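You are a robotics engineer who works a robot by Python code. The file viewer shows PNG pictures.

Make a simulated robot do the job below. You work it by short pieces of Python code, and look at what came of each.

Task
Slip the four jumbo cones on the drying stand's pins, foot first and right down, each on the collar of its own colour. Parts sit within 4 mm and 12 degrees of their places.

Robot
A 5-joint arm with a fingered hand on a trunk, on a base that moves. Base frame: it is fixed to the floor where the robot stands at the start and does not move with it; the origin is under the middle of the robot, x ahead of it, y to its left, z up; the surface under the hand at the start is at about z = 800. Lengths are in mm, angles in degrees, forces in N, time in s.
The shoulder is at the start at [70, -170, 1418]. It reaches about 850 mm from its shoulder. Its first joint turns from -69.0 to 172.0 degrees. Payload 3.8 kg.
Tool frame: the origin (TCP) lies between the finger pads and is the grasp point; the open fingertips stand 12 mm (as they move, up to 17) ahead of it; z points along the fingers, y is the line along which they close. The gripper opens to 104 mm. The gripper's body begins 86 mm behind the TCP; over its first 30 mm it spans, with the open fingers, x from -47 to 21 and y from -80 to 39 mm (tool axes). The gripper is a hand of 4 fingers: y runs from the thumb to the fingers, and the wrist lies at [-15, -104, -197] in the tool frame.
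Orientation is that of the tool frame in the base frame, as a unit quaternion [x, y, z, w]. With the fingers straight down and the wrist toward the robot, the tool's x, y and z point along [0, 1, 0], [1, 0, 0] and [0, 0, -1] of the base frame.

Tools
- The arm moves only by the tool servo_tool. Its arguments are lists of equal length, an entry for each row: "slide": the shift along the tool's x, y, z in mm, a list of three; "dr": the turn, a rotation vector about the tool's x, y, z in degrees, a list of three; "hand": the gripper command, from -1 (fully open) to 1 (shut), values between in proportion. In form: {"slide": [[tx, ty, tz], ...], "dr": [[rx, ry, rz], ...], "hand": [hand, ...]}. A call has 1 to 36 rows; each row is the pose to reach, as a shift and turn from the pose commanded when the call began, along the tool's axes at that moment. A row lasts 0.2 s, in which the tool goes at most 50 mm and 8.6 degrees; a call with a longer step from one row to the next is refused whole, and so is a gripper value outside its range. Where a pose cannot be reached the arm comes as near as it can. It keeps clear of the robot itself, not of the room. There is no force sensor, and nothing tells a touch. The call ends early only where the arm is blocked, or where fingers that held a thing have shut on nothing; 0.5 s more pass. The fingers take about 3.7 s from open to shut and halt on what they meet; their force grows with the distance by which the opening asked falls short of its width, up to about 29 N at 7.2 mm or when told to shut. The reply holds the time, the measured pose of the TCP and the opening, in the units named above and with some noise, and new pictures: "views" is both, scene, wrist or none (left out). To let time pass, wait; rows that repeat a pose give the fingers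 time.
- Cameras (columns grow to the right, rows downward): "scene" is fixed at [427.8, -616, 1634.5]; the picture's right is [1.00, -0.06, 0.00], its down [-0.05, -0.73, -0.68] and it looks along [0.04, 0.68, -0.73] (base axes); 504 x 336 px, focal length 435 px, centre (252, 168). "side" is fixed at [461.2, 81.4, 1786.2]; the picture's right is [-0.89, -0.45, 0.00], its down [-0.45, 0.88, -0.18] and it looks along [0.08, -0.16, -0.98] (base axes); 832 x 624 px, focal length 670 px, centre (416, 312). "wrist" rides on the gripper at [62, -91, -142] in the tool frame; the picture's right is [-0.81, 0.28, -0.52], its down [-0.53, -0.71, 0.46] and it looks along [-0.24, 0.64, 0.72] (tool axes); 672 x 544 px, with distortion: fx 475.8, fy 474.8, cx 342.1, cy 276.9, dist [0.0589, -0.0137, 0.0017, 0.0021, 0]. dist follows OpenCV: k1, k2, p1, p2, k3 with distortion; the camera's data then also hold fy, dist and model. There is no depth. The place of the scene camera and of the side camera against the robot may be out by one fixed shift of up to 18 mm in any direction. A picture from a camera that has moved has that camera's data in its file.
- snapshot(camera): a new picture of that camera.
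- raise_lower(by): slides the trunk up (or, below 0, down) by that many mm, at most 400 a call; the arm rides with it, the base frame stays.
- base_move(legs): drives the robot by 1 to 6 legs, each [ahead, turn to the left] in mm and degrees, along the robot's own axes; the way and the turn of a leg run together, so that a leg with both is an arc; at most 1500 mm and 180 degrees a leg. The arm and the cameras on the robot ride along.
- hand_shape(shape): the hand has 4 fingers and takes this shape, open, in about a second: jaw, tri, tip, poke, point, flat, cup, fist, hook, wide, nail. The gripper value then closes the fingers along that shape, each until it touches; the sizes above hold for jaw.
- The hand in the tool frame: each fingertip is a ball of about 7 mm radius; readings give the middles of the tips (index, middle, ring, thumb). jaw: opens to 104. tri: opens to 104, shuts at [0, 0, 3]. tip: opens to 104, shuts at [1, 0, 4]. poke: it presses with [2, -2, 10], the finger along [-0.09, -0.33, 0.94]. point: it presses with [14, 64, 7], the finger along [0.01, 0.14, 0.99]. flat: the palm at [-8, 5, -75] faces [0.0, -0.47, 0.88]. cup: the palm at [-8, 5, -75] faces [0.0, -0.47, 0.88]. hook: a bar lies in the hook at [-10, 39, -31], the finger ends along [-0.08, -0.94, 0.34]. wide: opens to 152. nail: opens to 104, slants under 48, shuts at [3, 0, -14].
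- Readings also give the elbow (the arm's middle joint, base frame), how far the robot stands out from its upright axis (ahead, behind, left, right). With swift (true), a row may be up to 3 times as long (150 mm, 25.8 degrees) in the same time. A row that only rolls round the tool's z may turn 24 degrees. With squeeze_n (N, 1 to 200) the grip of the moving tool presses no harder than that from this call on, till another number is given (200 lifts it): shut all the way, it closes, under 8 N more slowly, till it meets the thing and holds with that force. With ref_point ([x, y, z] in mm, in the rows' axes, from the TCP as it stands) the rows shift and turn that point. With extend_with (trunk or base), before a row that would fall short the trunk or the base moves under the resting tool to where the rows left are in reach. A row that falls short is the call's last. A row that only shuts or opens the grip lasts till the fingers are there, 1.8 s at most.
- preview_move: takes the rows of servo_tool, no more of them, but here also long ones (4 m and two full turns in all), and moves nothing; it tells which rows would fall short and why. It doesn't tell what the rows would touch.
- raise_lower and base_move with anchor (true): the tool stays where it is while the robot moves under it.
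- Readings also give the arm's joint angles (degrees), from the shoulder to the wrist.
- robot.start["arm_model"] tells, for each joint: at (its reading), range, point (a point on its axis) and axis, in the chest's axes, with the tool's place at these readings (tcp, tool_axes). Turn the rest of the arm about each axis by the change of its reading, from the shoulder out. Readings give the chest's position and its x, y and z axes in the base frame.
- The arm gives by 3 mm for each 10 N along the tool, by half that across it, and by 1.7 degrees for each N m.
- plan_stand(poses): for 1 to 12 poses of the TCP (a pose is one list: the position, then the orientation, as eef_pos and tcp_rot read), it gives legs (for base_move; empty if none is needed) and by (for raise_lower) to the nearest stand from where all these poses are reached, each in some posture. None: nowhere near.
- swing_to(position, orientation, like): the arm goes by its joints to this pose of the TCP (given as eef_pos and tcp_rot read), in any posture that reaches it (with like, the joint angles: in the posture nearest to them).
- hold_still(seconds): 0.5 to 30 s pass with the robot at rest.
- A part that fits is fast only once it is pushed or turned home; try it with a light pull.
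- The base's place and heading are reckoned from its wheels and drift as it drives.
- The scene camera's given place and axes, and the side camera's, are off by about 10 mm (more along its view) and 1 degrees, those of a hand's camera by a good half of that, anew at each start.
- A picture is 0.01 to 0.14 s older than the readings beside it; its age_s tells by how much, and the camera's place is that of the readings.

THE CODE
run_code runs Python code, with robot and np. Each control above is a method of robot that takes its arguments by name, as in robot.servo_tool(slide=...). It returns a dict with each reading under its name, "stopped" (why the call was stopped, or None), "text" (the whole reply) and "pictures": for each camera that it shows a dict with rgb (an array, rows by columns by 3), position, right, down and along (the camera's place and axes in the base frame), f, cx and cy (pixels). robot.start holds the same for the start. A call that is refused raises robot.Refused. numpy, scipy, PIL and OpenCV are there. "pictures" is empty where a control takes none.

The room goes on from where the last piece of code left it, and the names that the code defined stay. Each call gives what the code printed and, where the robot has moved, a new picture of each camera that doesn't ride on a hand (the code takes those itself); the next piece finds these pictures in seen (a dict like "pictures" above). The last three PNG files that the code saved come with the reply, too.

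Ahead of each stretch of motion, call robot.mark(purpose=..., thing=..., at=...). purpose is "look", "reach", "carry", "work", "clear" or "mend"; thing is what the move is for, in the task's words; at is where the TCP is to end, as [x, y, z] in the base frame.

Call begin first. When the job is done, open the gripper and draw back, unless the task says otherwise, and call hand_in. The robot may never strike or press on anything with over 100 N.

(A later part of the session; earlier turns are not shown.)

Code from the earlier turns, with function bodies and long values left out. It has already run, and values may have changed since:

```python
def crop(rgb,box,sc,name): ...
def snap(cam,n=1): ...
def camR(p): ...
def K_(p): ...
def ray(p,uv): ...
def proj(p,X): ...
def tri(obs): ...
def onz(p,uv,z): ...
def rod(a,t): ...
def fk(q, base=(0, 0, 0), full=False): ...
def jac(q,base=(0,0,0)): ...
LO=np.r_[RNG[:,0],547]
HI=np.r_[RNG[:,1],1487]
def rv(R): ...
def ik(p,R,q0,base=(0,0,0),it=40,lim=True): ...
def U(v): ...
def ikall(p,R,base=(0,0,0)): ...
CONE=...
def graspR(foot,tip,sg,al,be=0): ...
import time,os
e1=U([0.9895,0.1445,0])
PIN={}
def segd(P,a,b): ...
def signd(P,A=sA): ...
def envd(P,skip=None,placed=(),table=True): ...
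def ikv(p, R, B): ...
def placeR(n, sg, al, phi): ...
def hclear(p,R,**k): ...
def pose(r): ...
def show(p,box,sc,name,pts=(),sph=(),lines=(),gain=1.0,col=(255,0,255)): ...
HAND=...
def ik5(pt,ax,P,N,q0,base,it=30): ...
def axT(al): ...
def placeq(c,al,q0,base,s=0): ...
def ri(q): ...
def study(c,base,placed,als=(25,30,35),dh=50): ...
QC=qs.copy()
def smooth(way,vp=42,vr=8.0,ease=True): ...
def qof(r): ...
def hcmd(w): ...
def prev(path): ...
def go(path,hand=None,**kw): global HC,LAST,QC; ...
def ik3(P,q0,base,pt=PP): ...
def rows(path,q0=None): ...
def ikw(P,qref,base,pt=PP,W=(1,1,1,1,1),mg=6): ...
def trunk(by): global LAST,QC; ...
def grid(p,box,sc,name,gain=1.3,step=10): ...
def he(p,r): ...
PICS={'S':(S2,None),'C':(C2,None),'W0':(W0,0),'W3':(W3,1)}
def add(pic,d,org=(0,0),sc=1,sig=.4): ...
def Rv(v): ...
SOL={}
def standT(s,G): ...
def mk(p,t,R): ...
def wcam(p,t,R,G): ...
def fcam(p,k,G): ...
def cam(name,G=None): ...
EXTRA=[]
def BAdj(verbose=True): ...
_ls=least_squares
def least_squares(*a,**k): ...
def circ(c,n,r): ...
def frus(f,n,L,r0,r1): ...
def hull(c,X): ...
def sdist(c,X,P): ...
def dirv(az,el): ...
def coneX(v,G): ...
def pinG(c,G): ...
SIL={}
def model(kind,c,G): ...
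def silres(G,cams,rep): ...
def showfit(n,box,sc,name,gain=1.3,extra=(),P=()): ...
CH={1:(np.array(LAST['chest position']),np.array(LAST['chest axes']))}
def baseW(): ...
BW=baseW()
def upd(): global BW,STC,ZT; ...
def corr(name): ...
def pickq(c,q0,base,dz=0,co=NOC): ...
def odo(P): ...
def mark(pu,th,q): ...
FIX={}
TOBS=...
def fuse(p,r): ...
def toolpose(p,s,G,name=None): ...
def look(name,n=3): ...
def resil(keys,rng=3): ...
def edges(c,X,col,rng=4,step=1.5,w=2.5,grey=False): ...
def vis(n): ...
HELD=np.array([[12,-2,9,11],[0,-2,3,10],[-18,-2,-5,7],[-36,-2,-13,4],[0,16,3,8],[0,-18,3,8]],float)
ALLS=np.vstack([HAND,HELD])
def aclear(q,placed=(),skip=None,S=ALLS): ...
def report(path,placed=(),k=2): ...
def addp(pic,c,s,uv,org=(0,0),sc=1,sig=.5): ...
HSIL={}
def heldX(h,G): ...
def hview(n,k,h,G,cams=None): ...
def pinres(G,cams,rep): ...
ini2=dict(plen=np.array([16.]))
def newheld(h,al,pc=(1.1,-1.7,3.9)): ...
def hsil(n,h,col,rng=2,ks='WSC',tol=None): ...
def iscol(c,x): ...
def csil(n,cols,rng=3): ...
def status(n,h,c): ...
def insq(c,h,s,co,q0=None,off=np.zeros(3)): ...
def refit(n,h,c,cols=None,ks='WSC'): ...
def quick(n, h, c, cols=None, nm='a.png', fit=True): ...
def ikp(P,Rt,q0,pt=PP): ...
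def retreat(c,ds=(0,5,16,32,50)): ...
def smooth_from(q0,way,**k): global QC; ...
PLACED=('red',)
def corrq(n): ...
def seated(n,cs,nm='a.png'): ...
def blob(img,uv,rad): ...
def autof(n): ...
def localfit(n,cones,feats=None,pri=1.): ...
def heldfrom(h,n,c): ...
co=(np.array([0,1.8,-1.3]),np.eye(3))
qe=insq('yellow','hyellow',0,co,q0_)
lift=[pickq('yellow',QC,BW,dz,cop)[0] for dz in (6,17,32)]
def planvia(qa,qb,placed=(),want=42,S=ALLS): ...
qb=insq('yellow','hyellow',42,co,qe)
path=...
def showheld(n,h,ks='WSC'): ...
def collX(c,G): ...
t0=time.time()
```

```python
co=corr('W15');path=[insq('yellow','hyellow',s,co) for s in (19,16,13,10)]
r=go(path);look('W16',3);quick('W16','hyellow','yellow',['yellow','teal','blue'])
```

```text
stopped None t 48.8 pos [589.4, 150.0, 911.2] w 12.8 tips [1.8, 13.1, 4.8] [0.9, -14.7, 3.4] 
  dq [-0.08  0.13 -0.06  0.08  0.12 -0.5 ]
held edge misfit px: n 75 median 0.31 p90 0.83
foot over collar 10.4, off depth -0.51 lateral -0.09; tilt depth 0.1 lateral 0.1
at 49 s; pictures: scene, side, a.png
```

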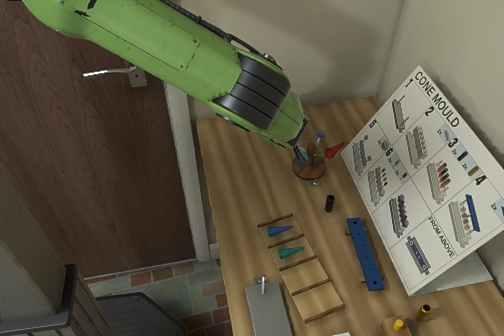

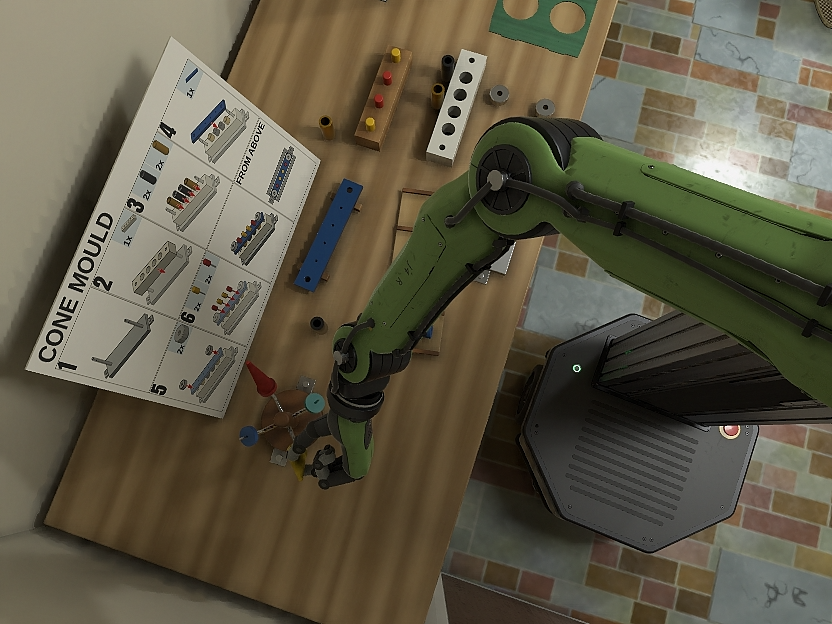

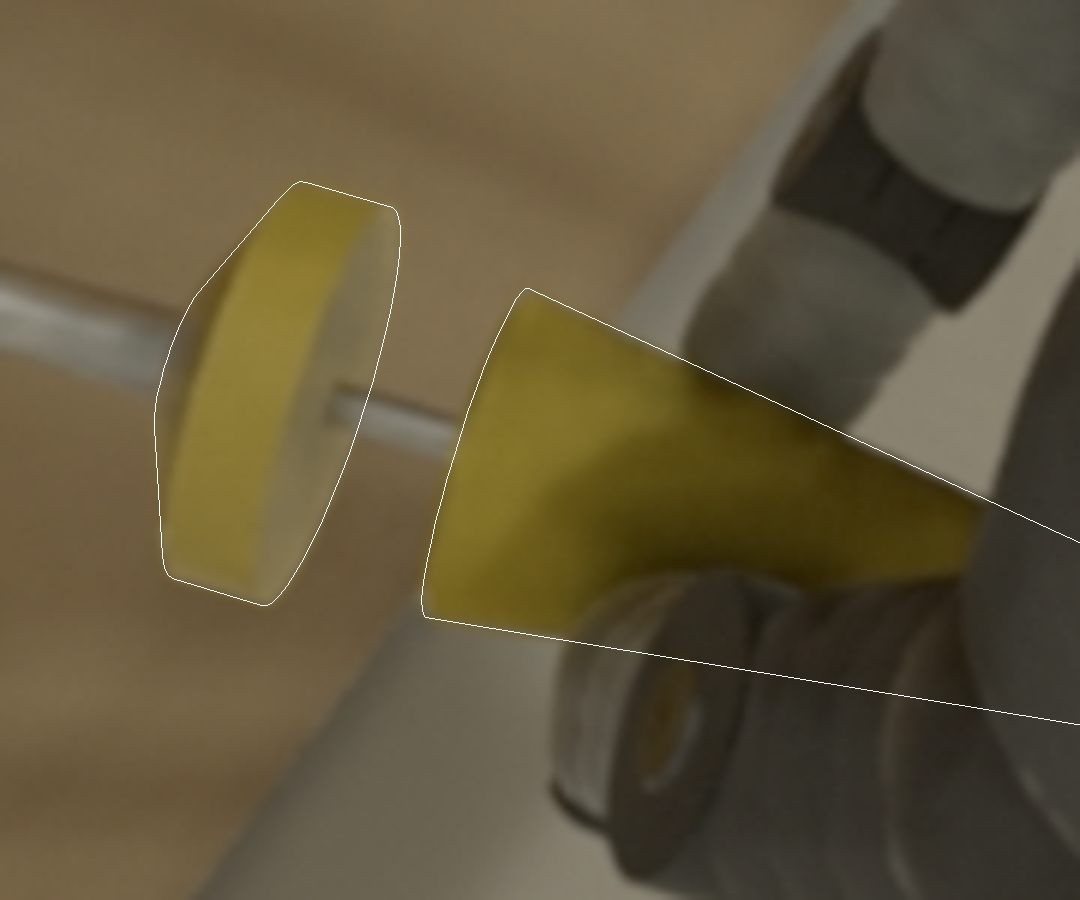

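```python
co=corr('W16');path=[insq('yellow','hyellow',s,co) for s in (6.5,3,0.6,-0.8)]
mark('work','yellow jumbo cone',path[-1])
r=go(path);look('W17',3);quick('W17','hyellow','yellow',cols=['teal','blue'])
```

```text
stopped None t 50.1 pos [591.9, 146.7, 901.1] w 12.8 tips [1.0, 12.0, 3.8] [0.9, -14.7, 3.4] 
  dq [ 0.22 -0.17 -0.28  0.33 -0.2  -0.3 ]
held edge misfit px: n 39 median 0.38 p90 0.72
foot over collar -0.5, off depth 0.30 lateral 0.47; tilt depth -0.2 lateral 0.1
at 50 s; pictures: scene, side, a.png
```

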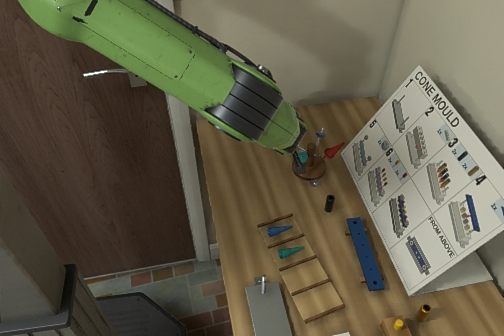

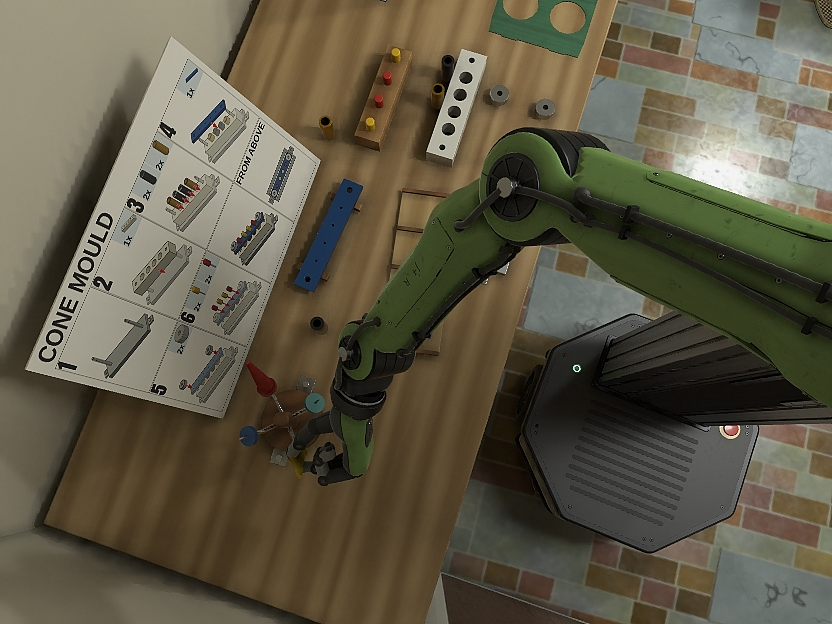

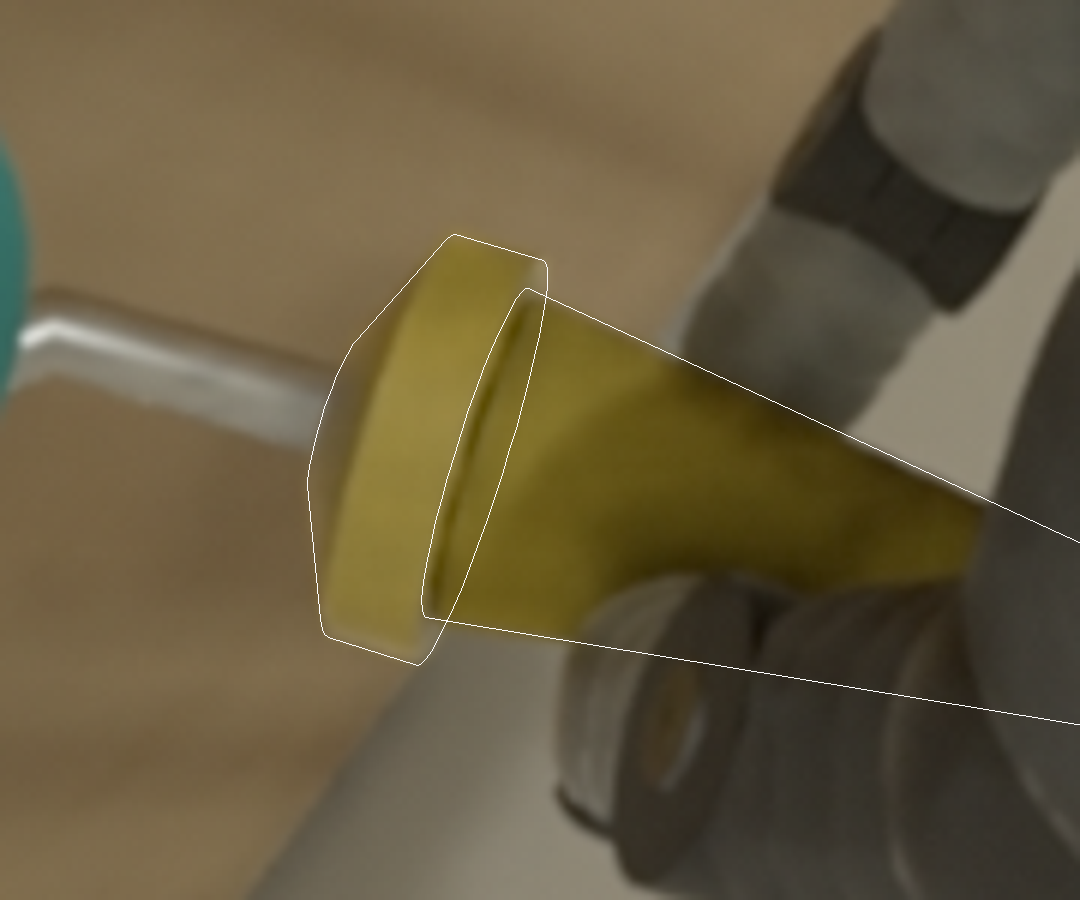

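```python
PLACED=('red','yellow')
ret=retreat('yellow');pv=prev(ret);assert pv.startswith('every'),pv
print([round(aclear(q,PLACED,'yellow',HAND)) for q in ret])
mark('clear','yellow jumbo cone',ret[-1])
r=go(ret,hand=hcmd(25));look('W18',3)
cc=wcam(PICS['W18'][0],*toolpose(*PICS['W18'],SOL),SOL);showfit(cc,(0,144,440,544),2.5,'a.png')
for n in ('W16','W17','W18'):PICS.pop(n)
def after(b,d,tn):
    h=np.radians(b[2]+tn/2);return (b[0]+d*np.cos(h),b[1]+d*np.sin(h),b[2]+tn)
BWA=BW
for d,tn in ((-130,0),(-180,0),(-130,6),(-180,6),(-230,6),(-180,12),(-250,12)):
    BW=after(BWA,d,tn);print(d,tn,ri(BW),'e1',round(np.r_[BW[:2],0]@e1))
    for H in (1230,1260,1290):
      s=''
      for c,qa,qb,pl in (('blue',[-59,81,63,62,92],[-45,97,67,18,47],PLACED),('teal',[-62,76,58,68,86],[-30,66,48,74,-47],PLACED+('blue',))):
        q,e,al=pickq(c,qa+[H],BW);qq,e_,ph=placeq(c,al,qb+[H],BW,-3);q3,e3,p3=placeq(c,al,qq,BW,35)
        print('  ',c,ri(q),'e%.0f al %.0f clr %.0f'%(e,al,aclear(q,pl,S=HAND)),'| place',ri(qq[:5]),'e%.0f phi %.0f clr %.0f'%(e_,ph,aclear(qq,pl,c,HAND[2:])),ri(q3[:5]),'e%.0f phi %.0f'%(e3,p3))
BW=BWA
```

```text
retreat turn [-9.27  8.13 10.26]
[20, 23, 33, 48, 60]
stopped None t 52.4 pos [561.3, 124.3, 932.8] w 24.9 tips [0.5, 20.5, 3.3] [0.3, -19.9, 2.9] 
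  dq [-0.12  0.03  0.22 -0.35  0.09 -0.4 ]
-130 0 [25, -284, 95] e1 -16
   blue [-61, 80, 59, 70, 90, 1230] e0 al 38 clr 14 | place [-46, 97, 59, 35, 45] e0 phi 225 clr 22 [-46, 100, 54, 40, 48] e0 phi 225
   teal [-64, 76, 52, 77, 85, 1230] e0 al 38 clr 14 | place [-42, 78, 48, 81, -50] e0 phi 294 clr 22 [-57, 93, 45, 92, -59] e0 phi 315
   blue [-62, 79, 63, 61, 85, 1260] e0 al 31 clr 18 | place [-44, 93, 68, 18, 39] e0 phi 218 clr 21 [-43, 95, 62, 26, 40] e0 phi 221
   teal [-65, 75, 56, 68, 80, 1260] e0 al 32 clr 18 | place [-30, 65, 44, 80, -52] e0 phi 279 clr 21 [-40, 75, 46, 86, -55] e0 phi 294
   blue [-62, 77, 67, 50, 78, 1290] e0 al 23 clr 19 | place [-71, 116, 80, -27, 73] e0 phi 187 clr 1 [-59, 108, 79, -19, 60] e0 phi 193
   teal [-64, 73, 60, 59, 74, 1290] e0 al 25 clr 18 | place [-18, 54, 33, 85, -57] e0 phi 265 clr 1 [-28, 62, 40, 87, -58] e0 phi 279
-180 0 [29, -334, 95] e1 -19
   blue [-58, 84, 63, 62, 92, 1230] e0 al 33 clr 17 | place [-56, 110, 69, 6, 64] e0 phi 204 clr 18 [-53, 111, 63, 15, 62] e0 phi 208
   teal [-61, 80, 56, 71, 88, 1230] e0 al 36 clr 16 | place [-31, 72, 51, 72, -45] e0 phi 282 clr 22 [-40, 83, 50, 81, -48] e0 phi 297
   blue [-59, 82, 67, 52, 86, 1260] e0 al 26 clr 18 | place [-67, 118, 73, -15, 74] e0 phi 192 clr 5 [-61, 115, 70, -7, 68] e0 phi 197
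   teal [-62, 78, 60, 62, 83, 1260] e0 al 29 clr 18 | place [-21, 61, 45, 73, -50] e0 phi 270 clr 14 [-30, 70, 49, 79, -51] e0 phi 283
   blue [-59, 80, 72, 40, 79, 1290] e0 al 18 clr 19 | place [-80, 126, 73, -29, 83] e0 phi 187 clr -7 [-74, 123, 72, -24, 77] e0 phi 189
   teal [-62, 76, 65, 51, 77, 1290] e0 al 22 clr 19 | place [-9, 50, 31, 80, -58] e0 phi 257 clr -3 [-19, 58, 41, 81, -57] e0 phi 270
-130 6 [32, -283, 101] e1 -9
   blue [-61, 74, 51, 78, 91, 1230] e0 al 42 clr 11 | place [-46, 91, 44, 55, 43] e0 phi 234 clr 23 [-46, 94, 41, 57, 47] e0 phi 232
   teal [-65, 70, 46, 84, 86, 1230] e0 al 41 clr 12 | place [-54, 83, 40, 89, -56] e0 phi 309 clr 23 [-74, 100, 37, 99, -71] e35 phi 336
   blue [-62, 72, 55, 69, 86, 1260] e0 al 35 clr 16 | place [-43, 86, 49, 47, 34] e0 phi 234 clr 22 [-42, 89, 45, 50, 37] e0 phi 234
   teal [-65, 69, 50, 75, 81, 1260] e0 al 35 clr 16 | place [-39, 69, 37, 88, -54] e0 phi 291 clr 22 [-52, 80, 40, 94, -60] e0 phi 308
   blue [-62, 71, 60, 59, 80, 1290] e0 al 28 clr 18 | place [-38, 79, 52, 39, 24] e0 phi 232 clr 20 [-38, 83, 49, 43, 27] e0 phi 233
   teal [-65, 67, 53, 66, 75, 1290] e0 al 28 clr 18 | place [-25, 57, 27, 91, -56] e0 phi 275 clr 18 [-36, 65, 35, 94, -59] e0 phi 290
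-180 6 [39, -333, 101] e1 -10
   blue [-59, 77, 55, 71, 94, 1230] e0 al 39 clr 13 | place [-48, 97, 54, 35, 51] e0 phi 222 clr 22 [-49, 100, 49, 39, 55] e0 phi 221
   teal [-62, 73, 49, 79, 90, 1230] e0 al 40 clr 12 | place [-43, 79, 44, 82, -48] e0 phi 298 clr 22 [-59, 93, 40, 92, -57] e0 phi 319
   blue [-60, 76, 59, 62, 88, 1260] e0 al 32 clr 18 | place [-47, 93, 63, 17, 46] e0 phi 216 clr 21 [-46, 96, 57, 26, 47] e0 phi 219
   teal [-62, 72, 53, 70, 84, 1260] e0 al 34 clr 17 | place [-31, 67, 40, 80, -50] e0 phi 284 clr 21 [-42, 76, 42, 87, -53] e0 phi 299
   blue [-60, 74, 64, 52, 82, 1290] e0 al 25 clr 18 | place [-71, 112, 74, -20, 75] e0 phi 190 clr 3 [-59, 105, 72, -10, 61] e0 phi 197
   teal [-62, 70, 57, 60, 79, 1290] e0 al 27 clr 18 | place [-19, 56, 29, 84, -55] e0 phi 270 clr 8 [-29, 64, 37, 87, -56] e0 phi 284
-230 6 [45, -383, 101] e1 -10
   blue [-56, 81, 59, 63, 95, 1230] e0 al 35 clr 16 | place [-59, 110, 61, 10, 70] e0 phi 204 clr 20 [-58, 111, 55, 18, 69] e0 phi 206
   teal [-59, 77, 53, 73, 92, 1230] e0 al 38 clr 14 | place [-32, 74, 47, 73, -43] e0 phi 286 clr 22 [-42, 84, 46, 82, -46] e0 phi 302
   blue [-57, 80, 64, 53, 90, 1260] e0 al 28 clr 18 | place [-69, 116, 66, -8, 78] e0 phi 194 clr 7 [-64, 114, 62, -1, 73] e0 phi 198
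   teal [-60, 76, 57, 63, 87, 1260] e0 al 31 clr 18 | place [-22, 63, 41, 73, -48] e0 phi 275 clr 21 [-31, 72, 45, 79, -49] e0 phi 288
   blue [-58, 78, 69, 41, 83, 1290] e0 al 19 clr 19 | place [-82, 123, 66, -22, 87] e0 phi 189 clr -5 [-75, 121, 64, -17, 81] e0 phi 191
   teal [-60, 74, 61, 53, 81, 1290] e0 al 24 clr 19 | place [-9, 52, 28, 79, -56] e0 phi 262 clr 1 [-20, 60, 37, 81, -55] e0 phi 275
-180 12 [48, -331, 107] e1 0
   blue [-59, 71, 47, 80, 95, 1230] e0 al 44 clr 9 | place [-48, 90, 40, 53, 49] e0 phi 230 clr 23 [-49, 94, 36, 56, 54] e0 phi 228
   teal [-62, 67, 42, 86, 90, 1230] e0 al 44 clr 10 | place [-57, 84, 37, 89, -54] e0 phi 314 clr 23 [-77, 100, 34, 99, -69] e38 phi 341
   blue [-59, 70, 51, 71, 90, 1260] e0 al 37 clr 14 | place [-44, 85, 45, 45, 40] e0 phi 231 clr 22 [-45, 89, 41, 48, 44] e0 phi 230
   teal [-62, 66, 46, 77, 85, 1260] e0 al 37 clr 14 | place [-41, 70, 34, 87, -52] e0 phi 296 clr 22 [-55, 81, 36, 93, -59] e0 phi 313
   blue [-60, 68, 56, 61, 84, 1290] e0 al 31 clr 18 | place [-40, 79, 48, 37, 30] e0 phi 230 clr 21 [-40, 83, 45, 41, 33] e0 phi 230
   teal [-62, 64, 50, 68, 80, 1290] e0 al 31 clr 18 | place [-26, 59, 24, 90, -54] e0 phi 281 clr 21 [-39, 67, 32, 93, -57] e0 phi 295
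-250 12 [61, -400, 107] e1 2
   blue [-55, 76, 53, 70, 98, 1230] e0 al 39 clr 13 | place [-56, 102, 52, 25, 66] e0 phi 211 clr 22 [-57, 105, 46, 31, 69] e0 phi 211
   teal [-58, 71, 47, 78, 95, 1230] e0 al 42 clr 11 | place [-41, 79, 41, 78, -43] e0 phi 298 clr 23 [-54, 90, 38, 89, -50] e0 phi 316
   blue [-56, 75, 57, 60, 93, 1260] e0 al 33 clr 18 | place [-63, 106, 61, 3, 71] e0 phi 200 clr 16 [-58, 104, 56, 13, 66] e0 phi 206
   teal [-59, 70, 51, 69, 90, 1260] e0 al 35 clr 16 | place [-30, 67, 38, 77, -47] e0 phi 285 clr 22 [-40, 76, 40, 84, -49] e0 phi 299
   blue [-57, 73, 62, 50, 87, 1290] e0 al 25 clr 18 | place [-78, 115, 64, -14, 86] e0 phi 191 clr 3 [-70, 111, 61, -8, 77] e0 phi 194
   teal [-59, 69, 55, 60, 84, 1290] e0 al 29 clr 18 | place [-17, 56, 27, 81, -52] e0 phi 272 clr 14 [-28, 64, 35, 84, -53] e0 phi 286
at 52 s; pictures: scene, side, a.png
```

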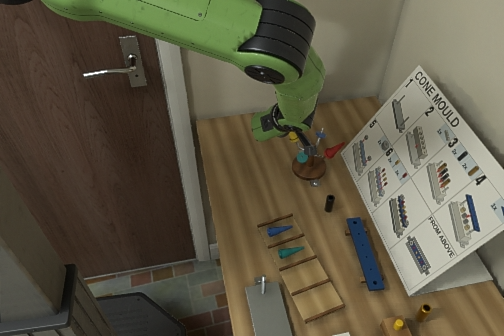

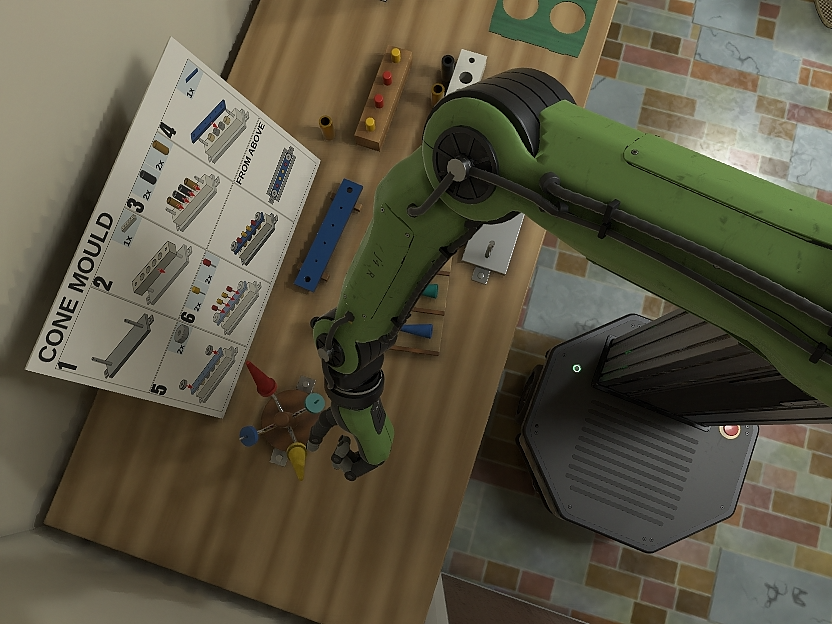

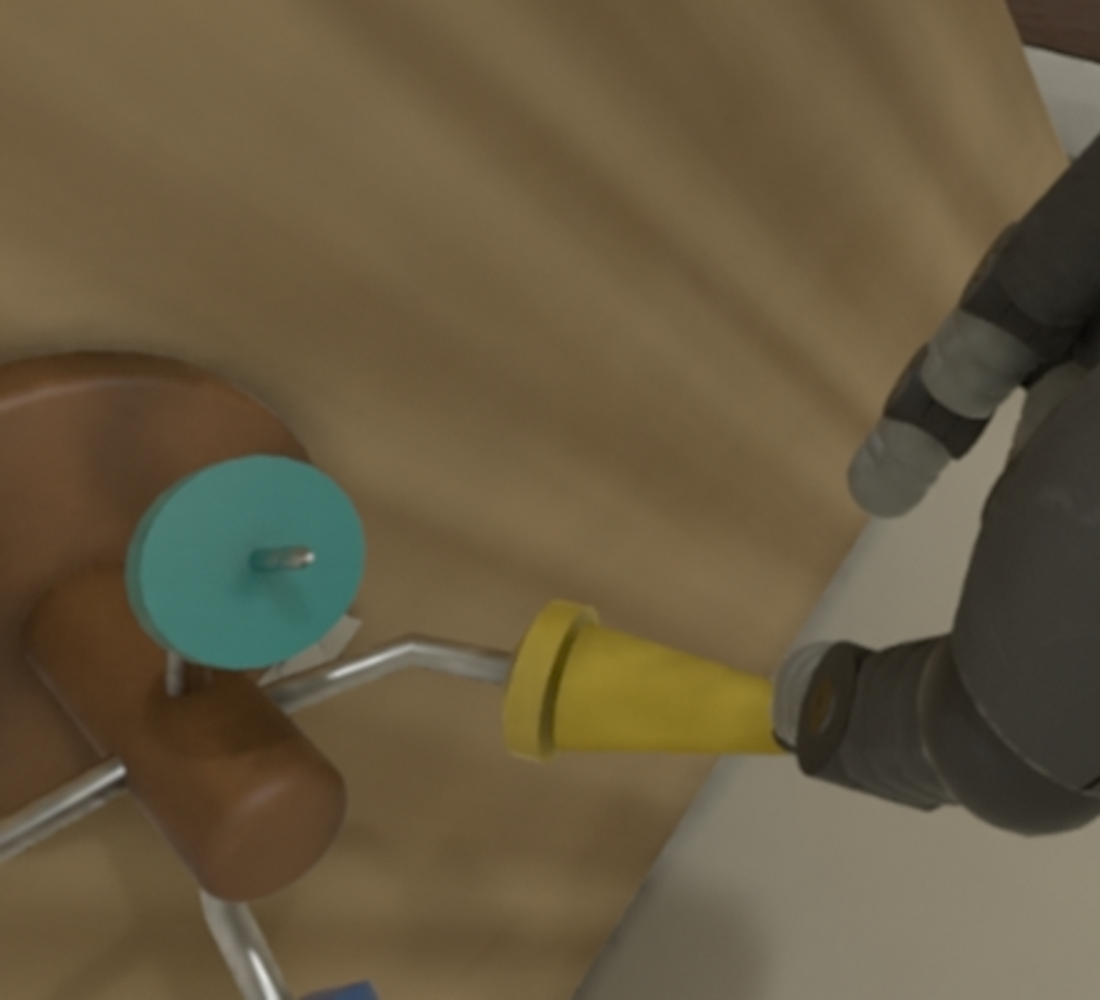

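```python
W18=cc
def seatX(c):return frus(*PIN[c],*SOL['dims'])
showfit(cc,(190,360,320,470),9,'a.png',extra=[seatX('yellow'),collX('yellow',SOL),circ(*PIN['yellow'],13.4)],gain=1.5)
showfit(cc,(190,360,320,470),9,'b.png',gain=1.5)
showfit(fcam(FIX['W18']['S'],'S',SOL),(235,350,345,490),8,'c.png',extra=[seatX('yellow'),seatX('red')],gain=1.5)
```

```text
at 52 s; pictures: a.png, b.png, c.png
```

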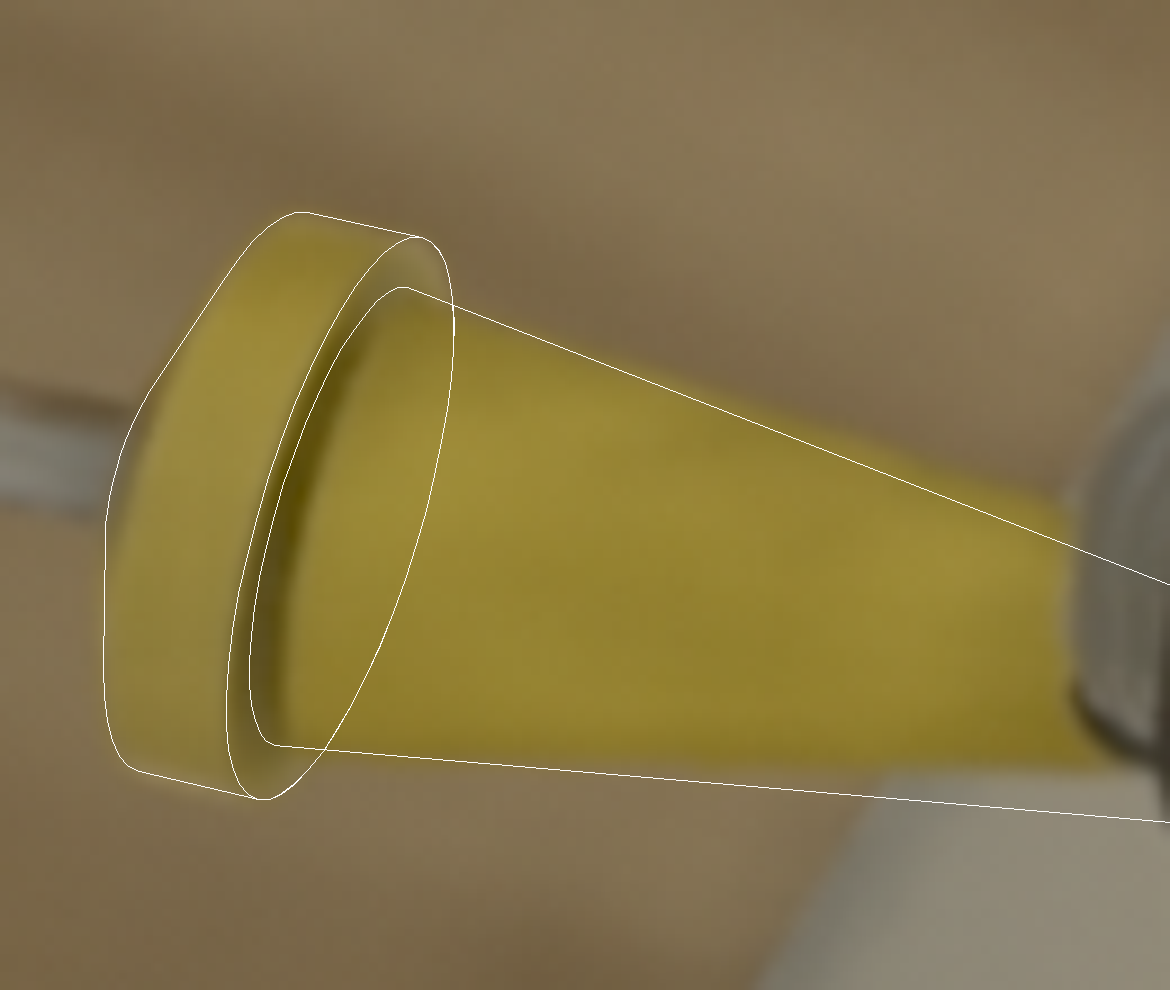

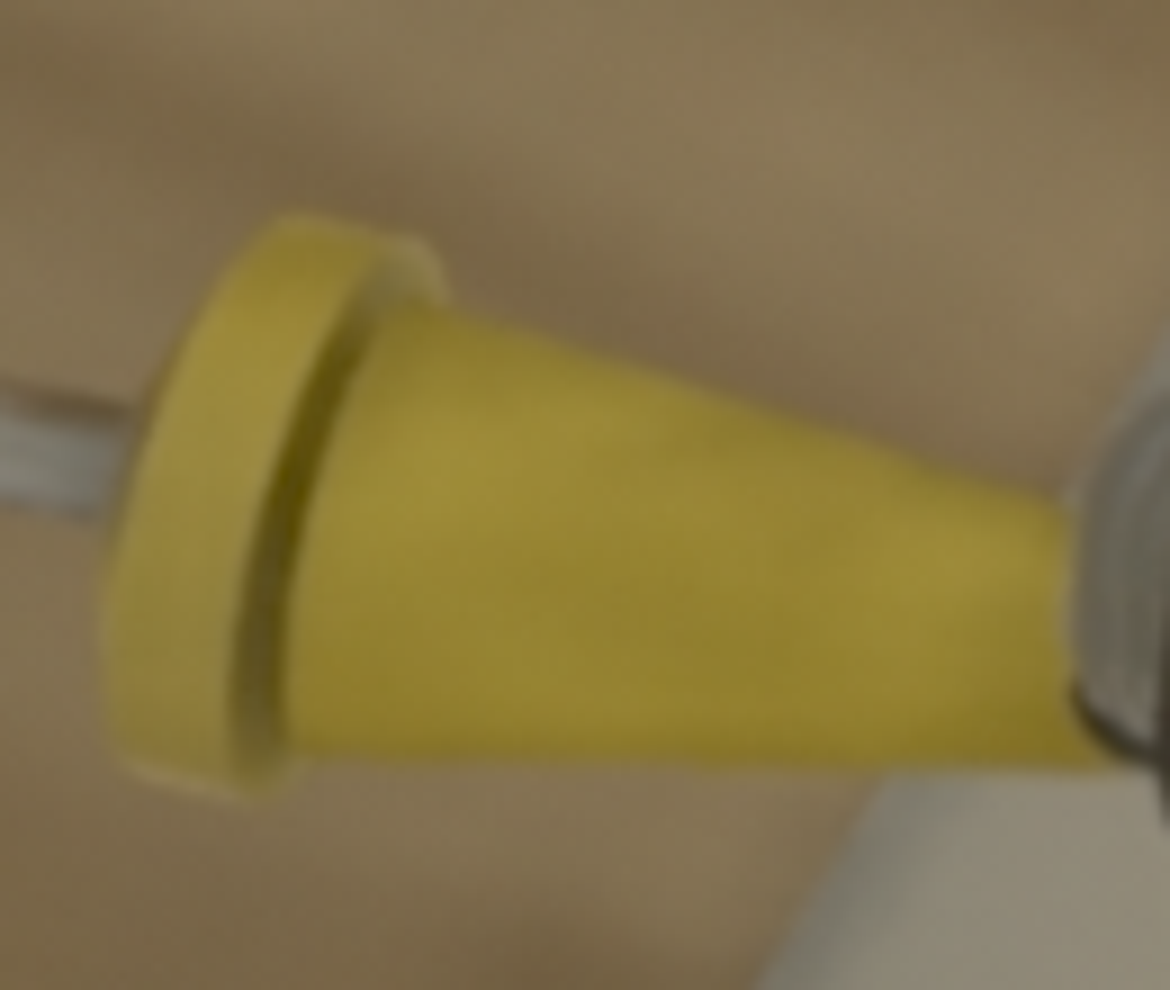

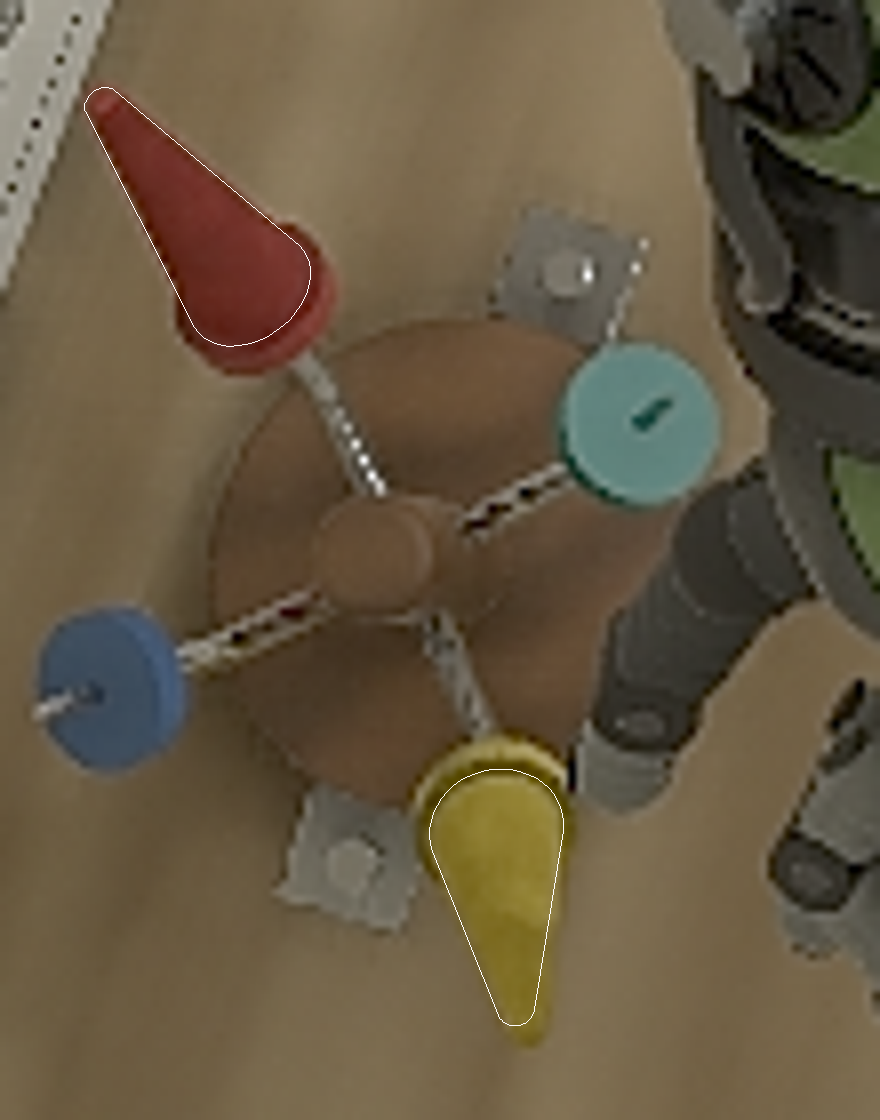

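```python
LEG=(-175,4);HB=1250
for s in np.linspace(0,1,8):
    BW=after(BWA,LEG[0]*s,LEG[1]*s);print(round(aclear(QC,PLACED,S=np.vstack([HAND,HELD[4:]]))),end=' ')
BB=BW;print(BB)
qB,e,al=pickq('blue',[-59,81,63,62,92,HB],BB);print(qB,al)
qBh=ikw(fk(qB,BB)[0]+[0,0,65],qB,BB);print(qBh,aclear(qBh,PLACED))
qBh2=qBh.copy();qBh2[5]=QC[5]
path=smooth([qBh2],vr=7.8);print(len(path),prev(path));report(path,PLACED)
BW=BWA
```

```text
27 43 40 39 44 55 70 86 (np.float64(34.96023935510688), np.float64(-328.39889980337887), np.float64(98.68400556998125))
[ -59.47   78.22   59.91   62.92   89.4  1250.  ] 33.274051797342096
[ -60.     84.22   52.03   83.     92.77 1250.  ] 65.28414693055049
16 every row is in reach
[-54, 70, 76, 28, -16] [554, 8, 939] clr 91 stand px [291, 566]
[-55, 72, 72, 37, 0] [553, -1, 948] clr 102 stand px [345, 573]
[-56, 74, 68, 45, 17] [551, -10, 961] clr 116 stand px [400, 572]
[-57, 76, 65, 53, 33] [546, -20, 979] clr 130 stand px [457, 562]
[-58, 78, 61, 61, 49] [542, -30, 1002] clr 147 stand px [516, 543]
[-58, 81, 58, 69, 65] [538, -40, 1028] clr 168 stand px [576, 511]
[-59, 83, 55, 77, 81] [534, -48, 1059] clr 192 stand px [636, 466]
[-60, 84, 52, 83, 93] [533, -53, 1084] clr 208 stand px [680, 421]
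at 52 s; pictures: scene, side
```

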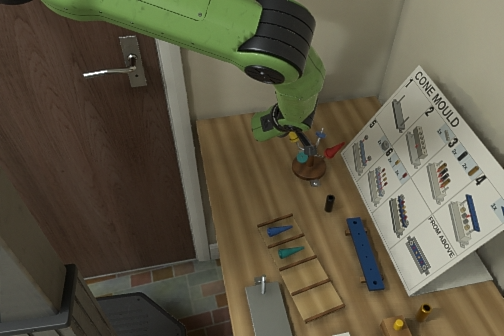

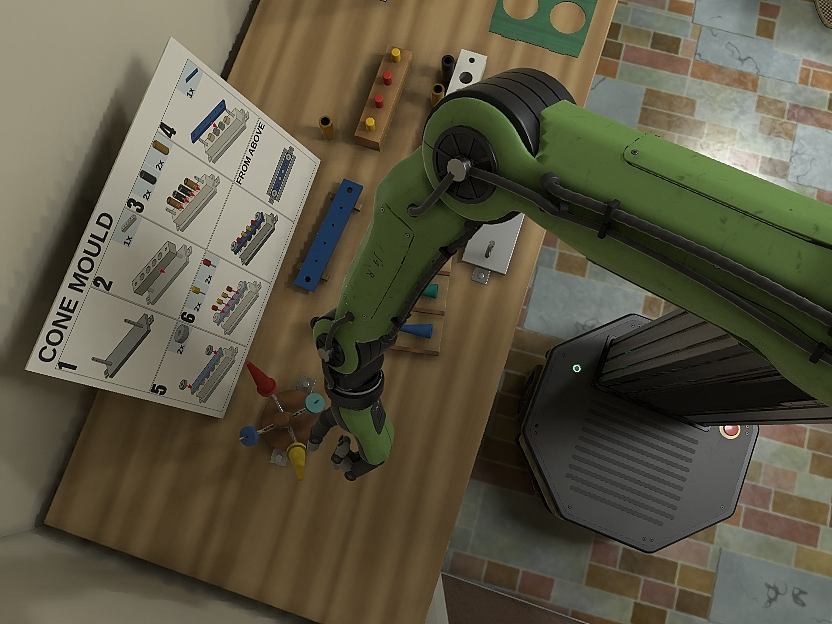

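```python
robot.mark(purpose='reach',thing='blue jumbo cone',at=odo(fk(qB,BB)[0]))
r=robot.base_move(legs=[list(LEG)]);LAST=r;print(r['text'])
ST=2;SOL['st2']=SOL['st1'].copy();CH[2]=(np.array(r['chest position']),np.array(r['chest axes']));BW=baseW();print(BW)
look('W19',3);SOL['nW19']=np.zeros(6)
showfit(cam('W19'),(0,0,672,544),2,'a.png',extra=[collX(c,SOL) for c in PIN]+[seatX(c) for c in PLACED])
t,R=toolpose(*PICS['W19'],SOL);tp=[(t+R@np.array(x),7) for x in ([0,20,3.7],[.3,-19.7,2.9])]
u=proj(cam('S'),t)[0].astype(int);print(u);show(fcam(FIX['W19']['S'],'S',SOL),(u[0]-45,u[1]-45,u[0]+45,u[1]+45),10,'b.png',sph=tp,gain=1.4)
```

```text
t: 54.3
eef_pos: [553.5, -16.8, 934.3]
tcp_rot: [0.644, -0.631, -0.102, -0.419]
width: 24.9
shape: tip
fingertips: [[0.5, 20.5, 3.3], [-9.1, -4.0, -47.2], [-25.1, -6.5, -55.6], [0.3, -19.9, 2.9]]
joint angles: [-53.3, 68.0, 0.0, 78.6, 0.0, 21.5, -28.8]
elbow: [500.7, -293.6, 1348.7]
trunk travel left (down, up): [-900.0, 40.0]
robot x, y, heading: [16.3, -322.5, 95.5]
stands out: [279.0, 272.0, 309.0, 617.0]
chest position: [18.7, -330.5, 1447.4]
chest axes: [[-0.0955, 0.9954, 0.0018], [-0.9954, -0.0955, 0.0003], [0.0005, -0.0018, 1.0]]
(np.float64(37.26553144364557), np.float64(-330.1498443486837), np.float64(98.5368490266832))
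[378 353]
at 54 s; pictures: scene, side, a.png, b.png
```

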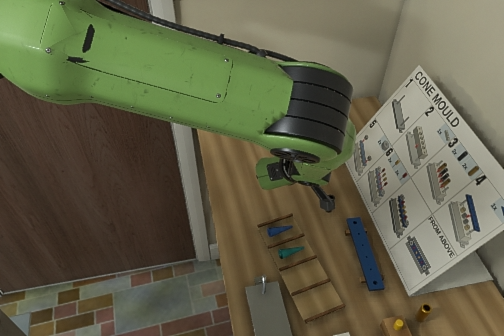

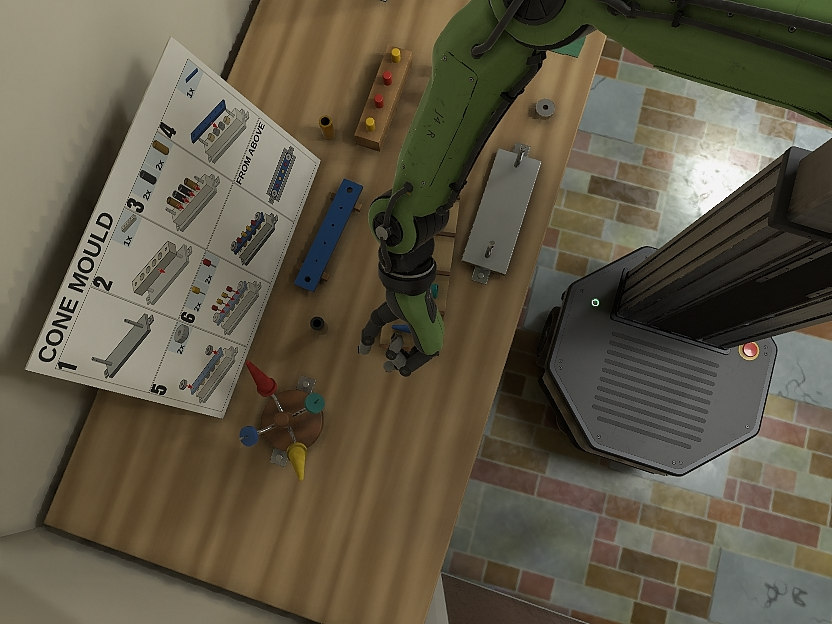

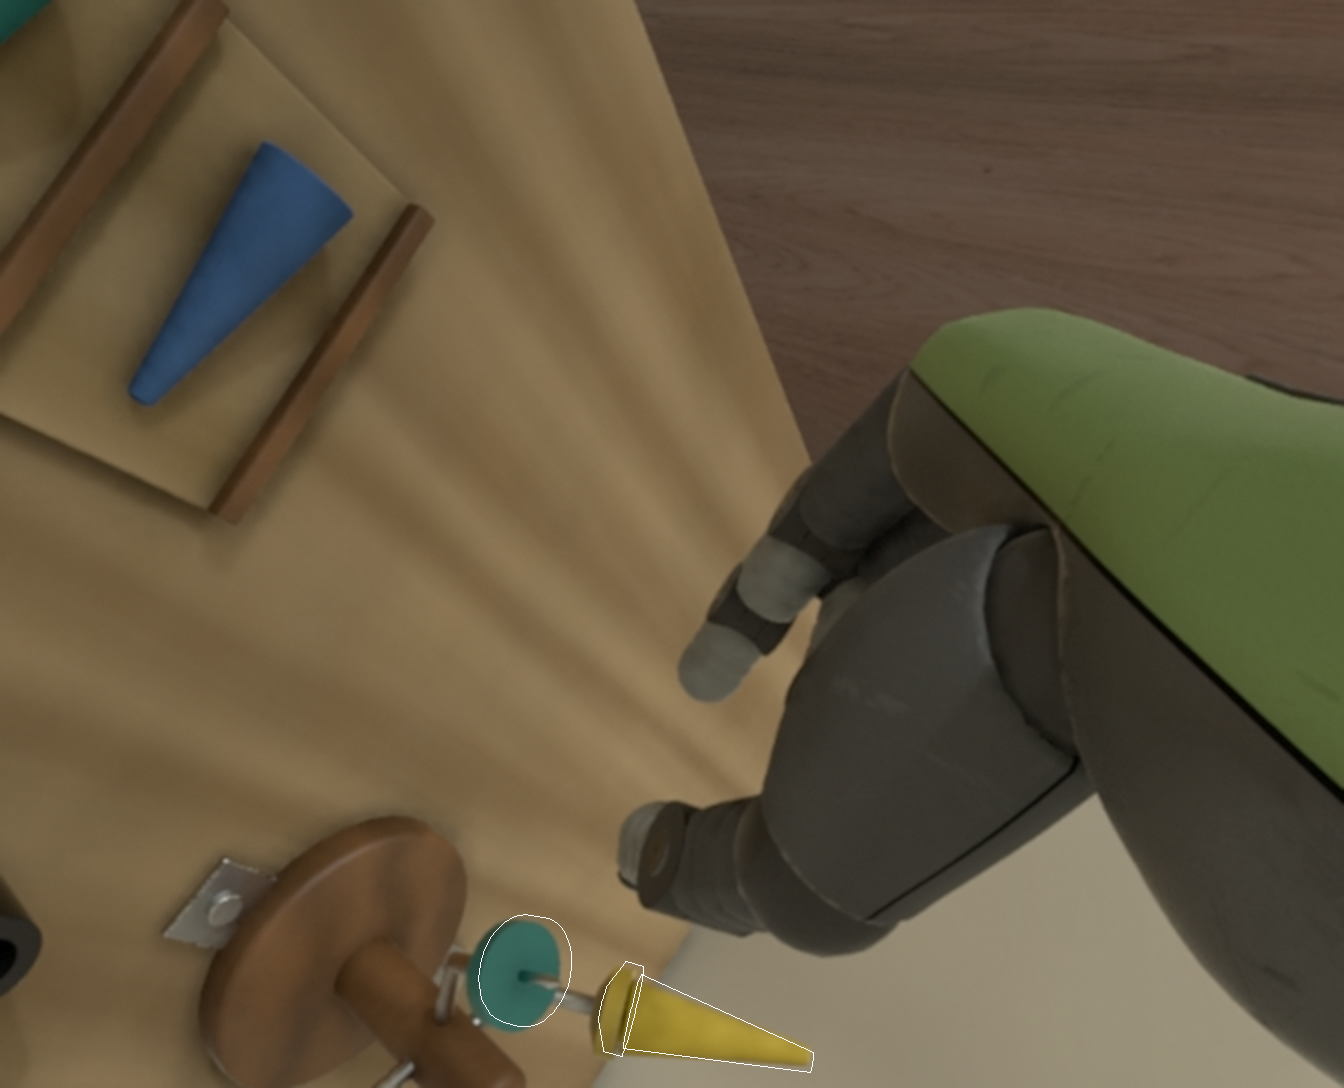

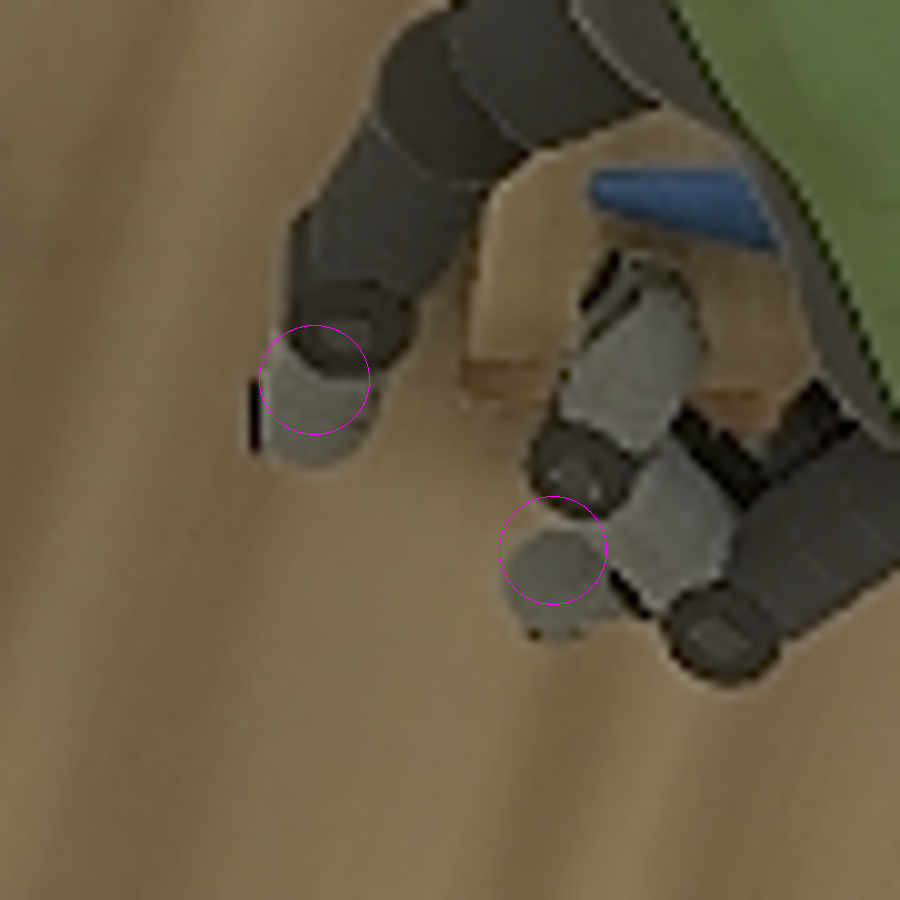

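```python
TOBS+=[('S','W19',[0,20,3.7],u-45+np.array([556,583])/10,.5),('S','W19',[.3,-19.7,2.9],u-45+np.array([317,413])/10,.5)]
addp('W19','teal',0,(524,976),(0,0),2,1.);add('W19',dict(bolt=(226,909)),(0,0),2,1.5)
def f(v):
    SOL['st2']=SOL['st1']+[v[0],v[1],0,0,0,v[2]];c=cam('W19');t,R=toolpose(*PICS['W19'],SOL)
    return np.concatenate([proj(cam('S'),t+R@o[2])[0]-o[3] for o in TOBS[-2:]]+[proj(c,PIN['teal'][0])[0]-[262,488],proj(c,CONE['blue'][0])[0]-[154.5,89.5],proj(c,CONE['blue'][1])[0]-[71,197]])
s=_ls(f,np.zeros(3));f(s.x);print(s.x,s.fun)
csil('W19',['teal'],3);resil([('W19','cone','blue')],4);sd=BAdj(False);upd()
print(SOL['st2'],SOL['nW19'],SOL['dims'],SOL['floor'],BW,corr('W19')[0])
showfit('W19',(0,40,440,544),2,'a.png')
co=corr('W19')
qB,e,al=pickq('blue',[-59,81,63,62,92,HB],BW,0,co);qBh=pickq('blue',qB,BW,28,co)[0];print(qB,al,qBh)
qBh2=qBh.copy();qBh2[5]=QC[5];path=smooth([qBh2],vr=7.8);print(len(path),prev(path),min(aclear(q,PLACED) for q in path),[round(aclear(np.r_[qBh[:5],h],PLACED,S=HAND)) for h in np.linspace(1448,HB,6)])
```

```text
[-1.91  3.67  0.24] [-0.07 -0.03 -0.12  0.07 -0.42 -1.06  1.19  0.31 -1.21  0.44]
[-1.68 33.39 -0.1   0.01  0.    3.25] [ 0.    0.   -0.09  0.03  0.02  0.  ] [59.13 10.96  2.86] [805.61] (np.float64(36.36109050492046), np.float64(-328.5140230794515), np.float64(98.73423348872011)) [-1.54  0.05 -1.03]
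[ -59.62   78.44   59.75   63.38   89.28 1250.  ] 33.35330978375148 [ -58.73   79.39   55.9    72.05   94.33 1250.  ]
17 every row is in reach 84.90469535482887 [177, 147, 121, 104, 81, 42]
at 54 s; pictures: scene, side, a.png
```

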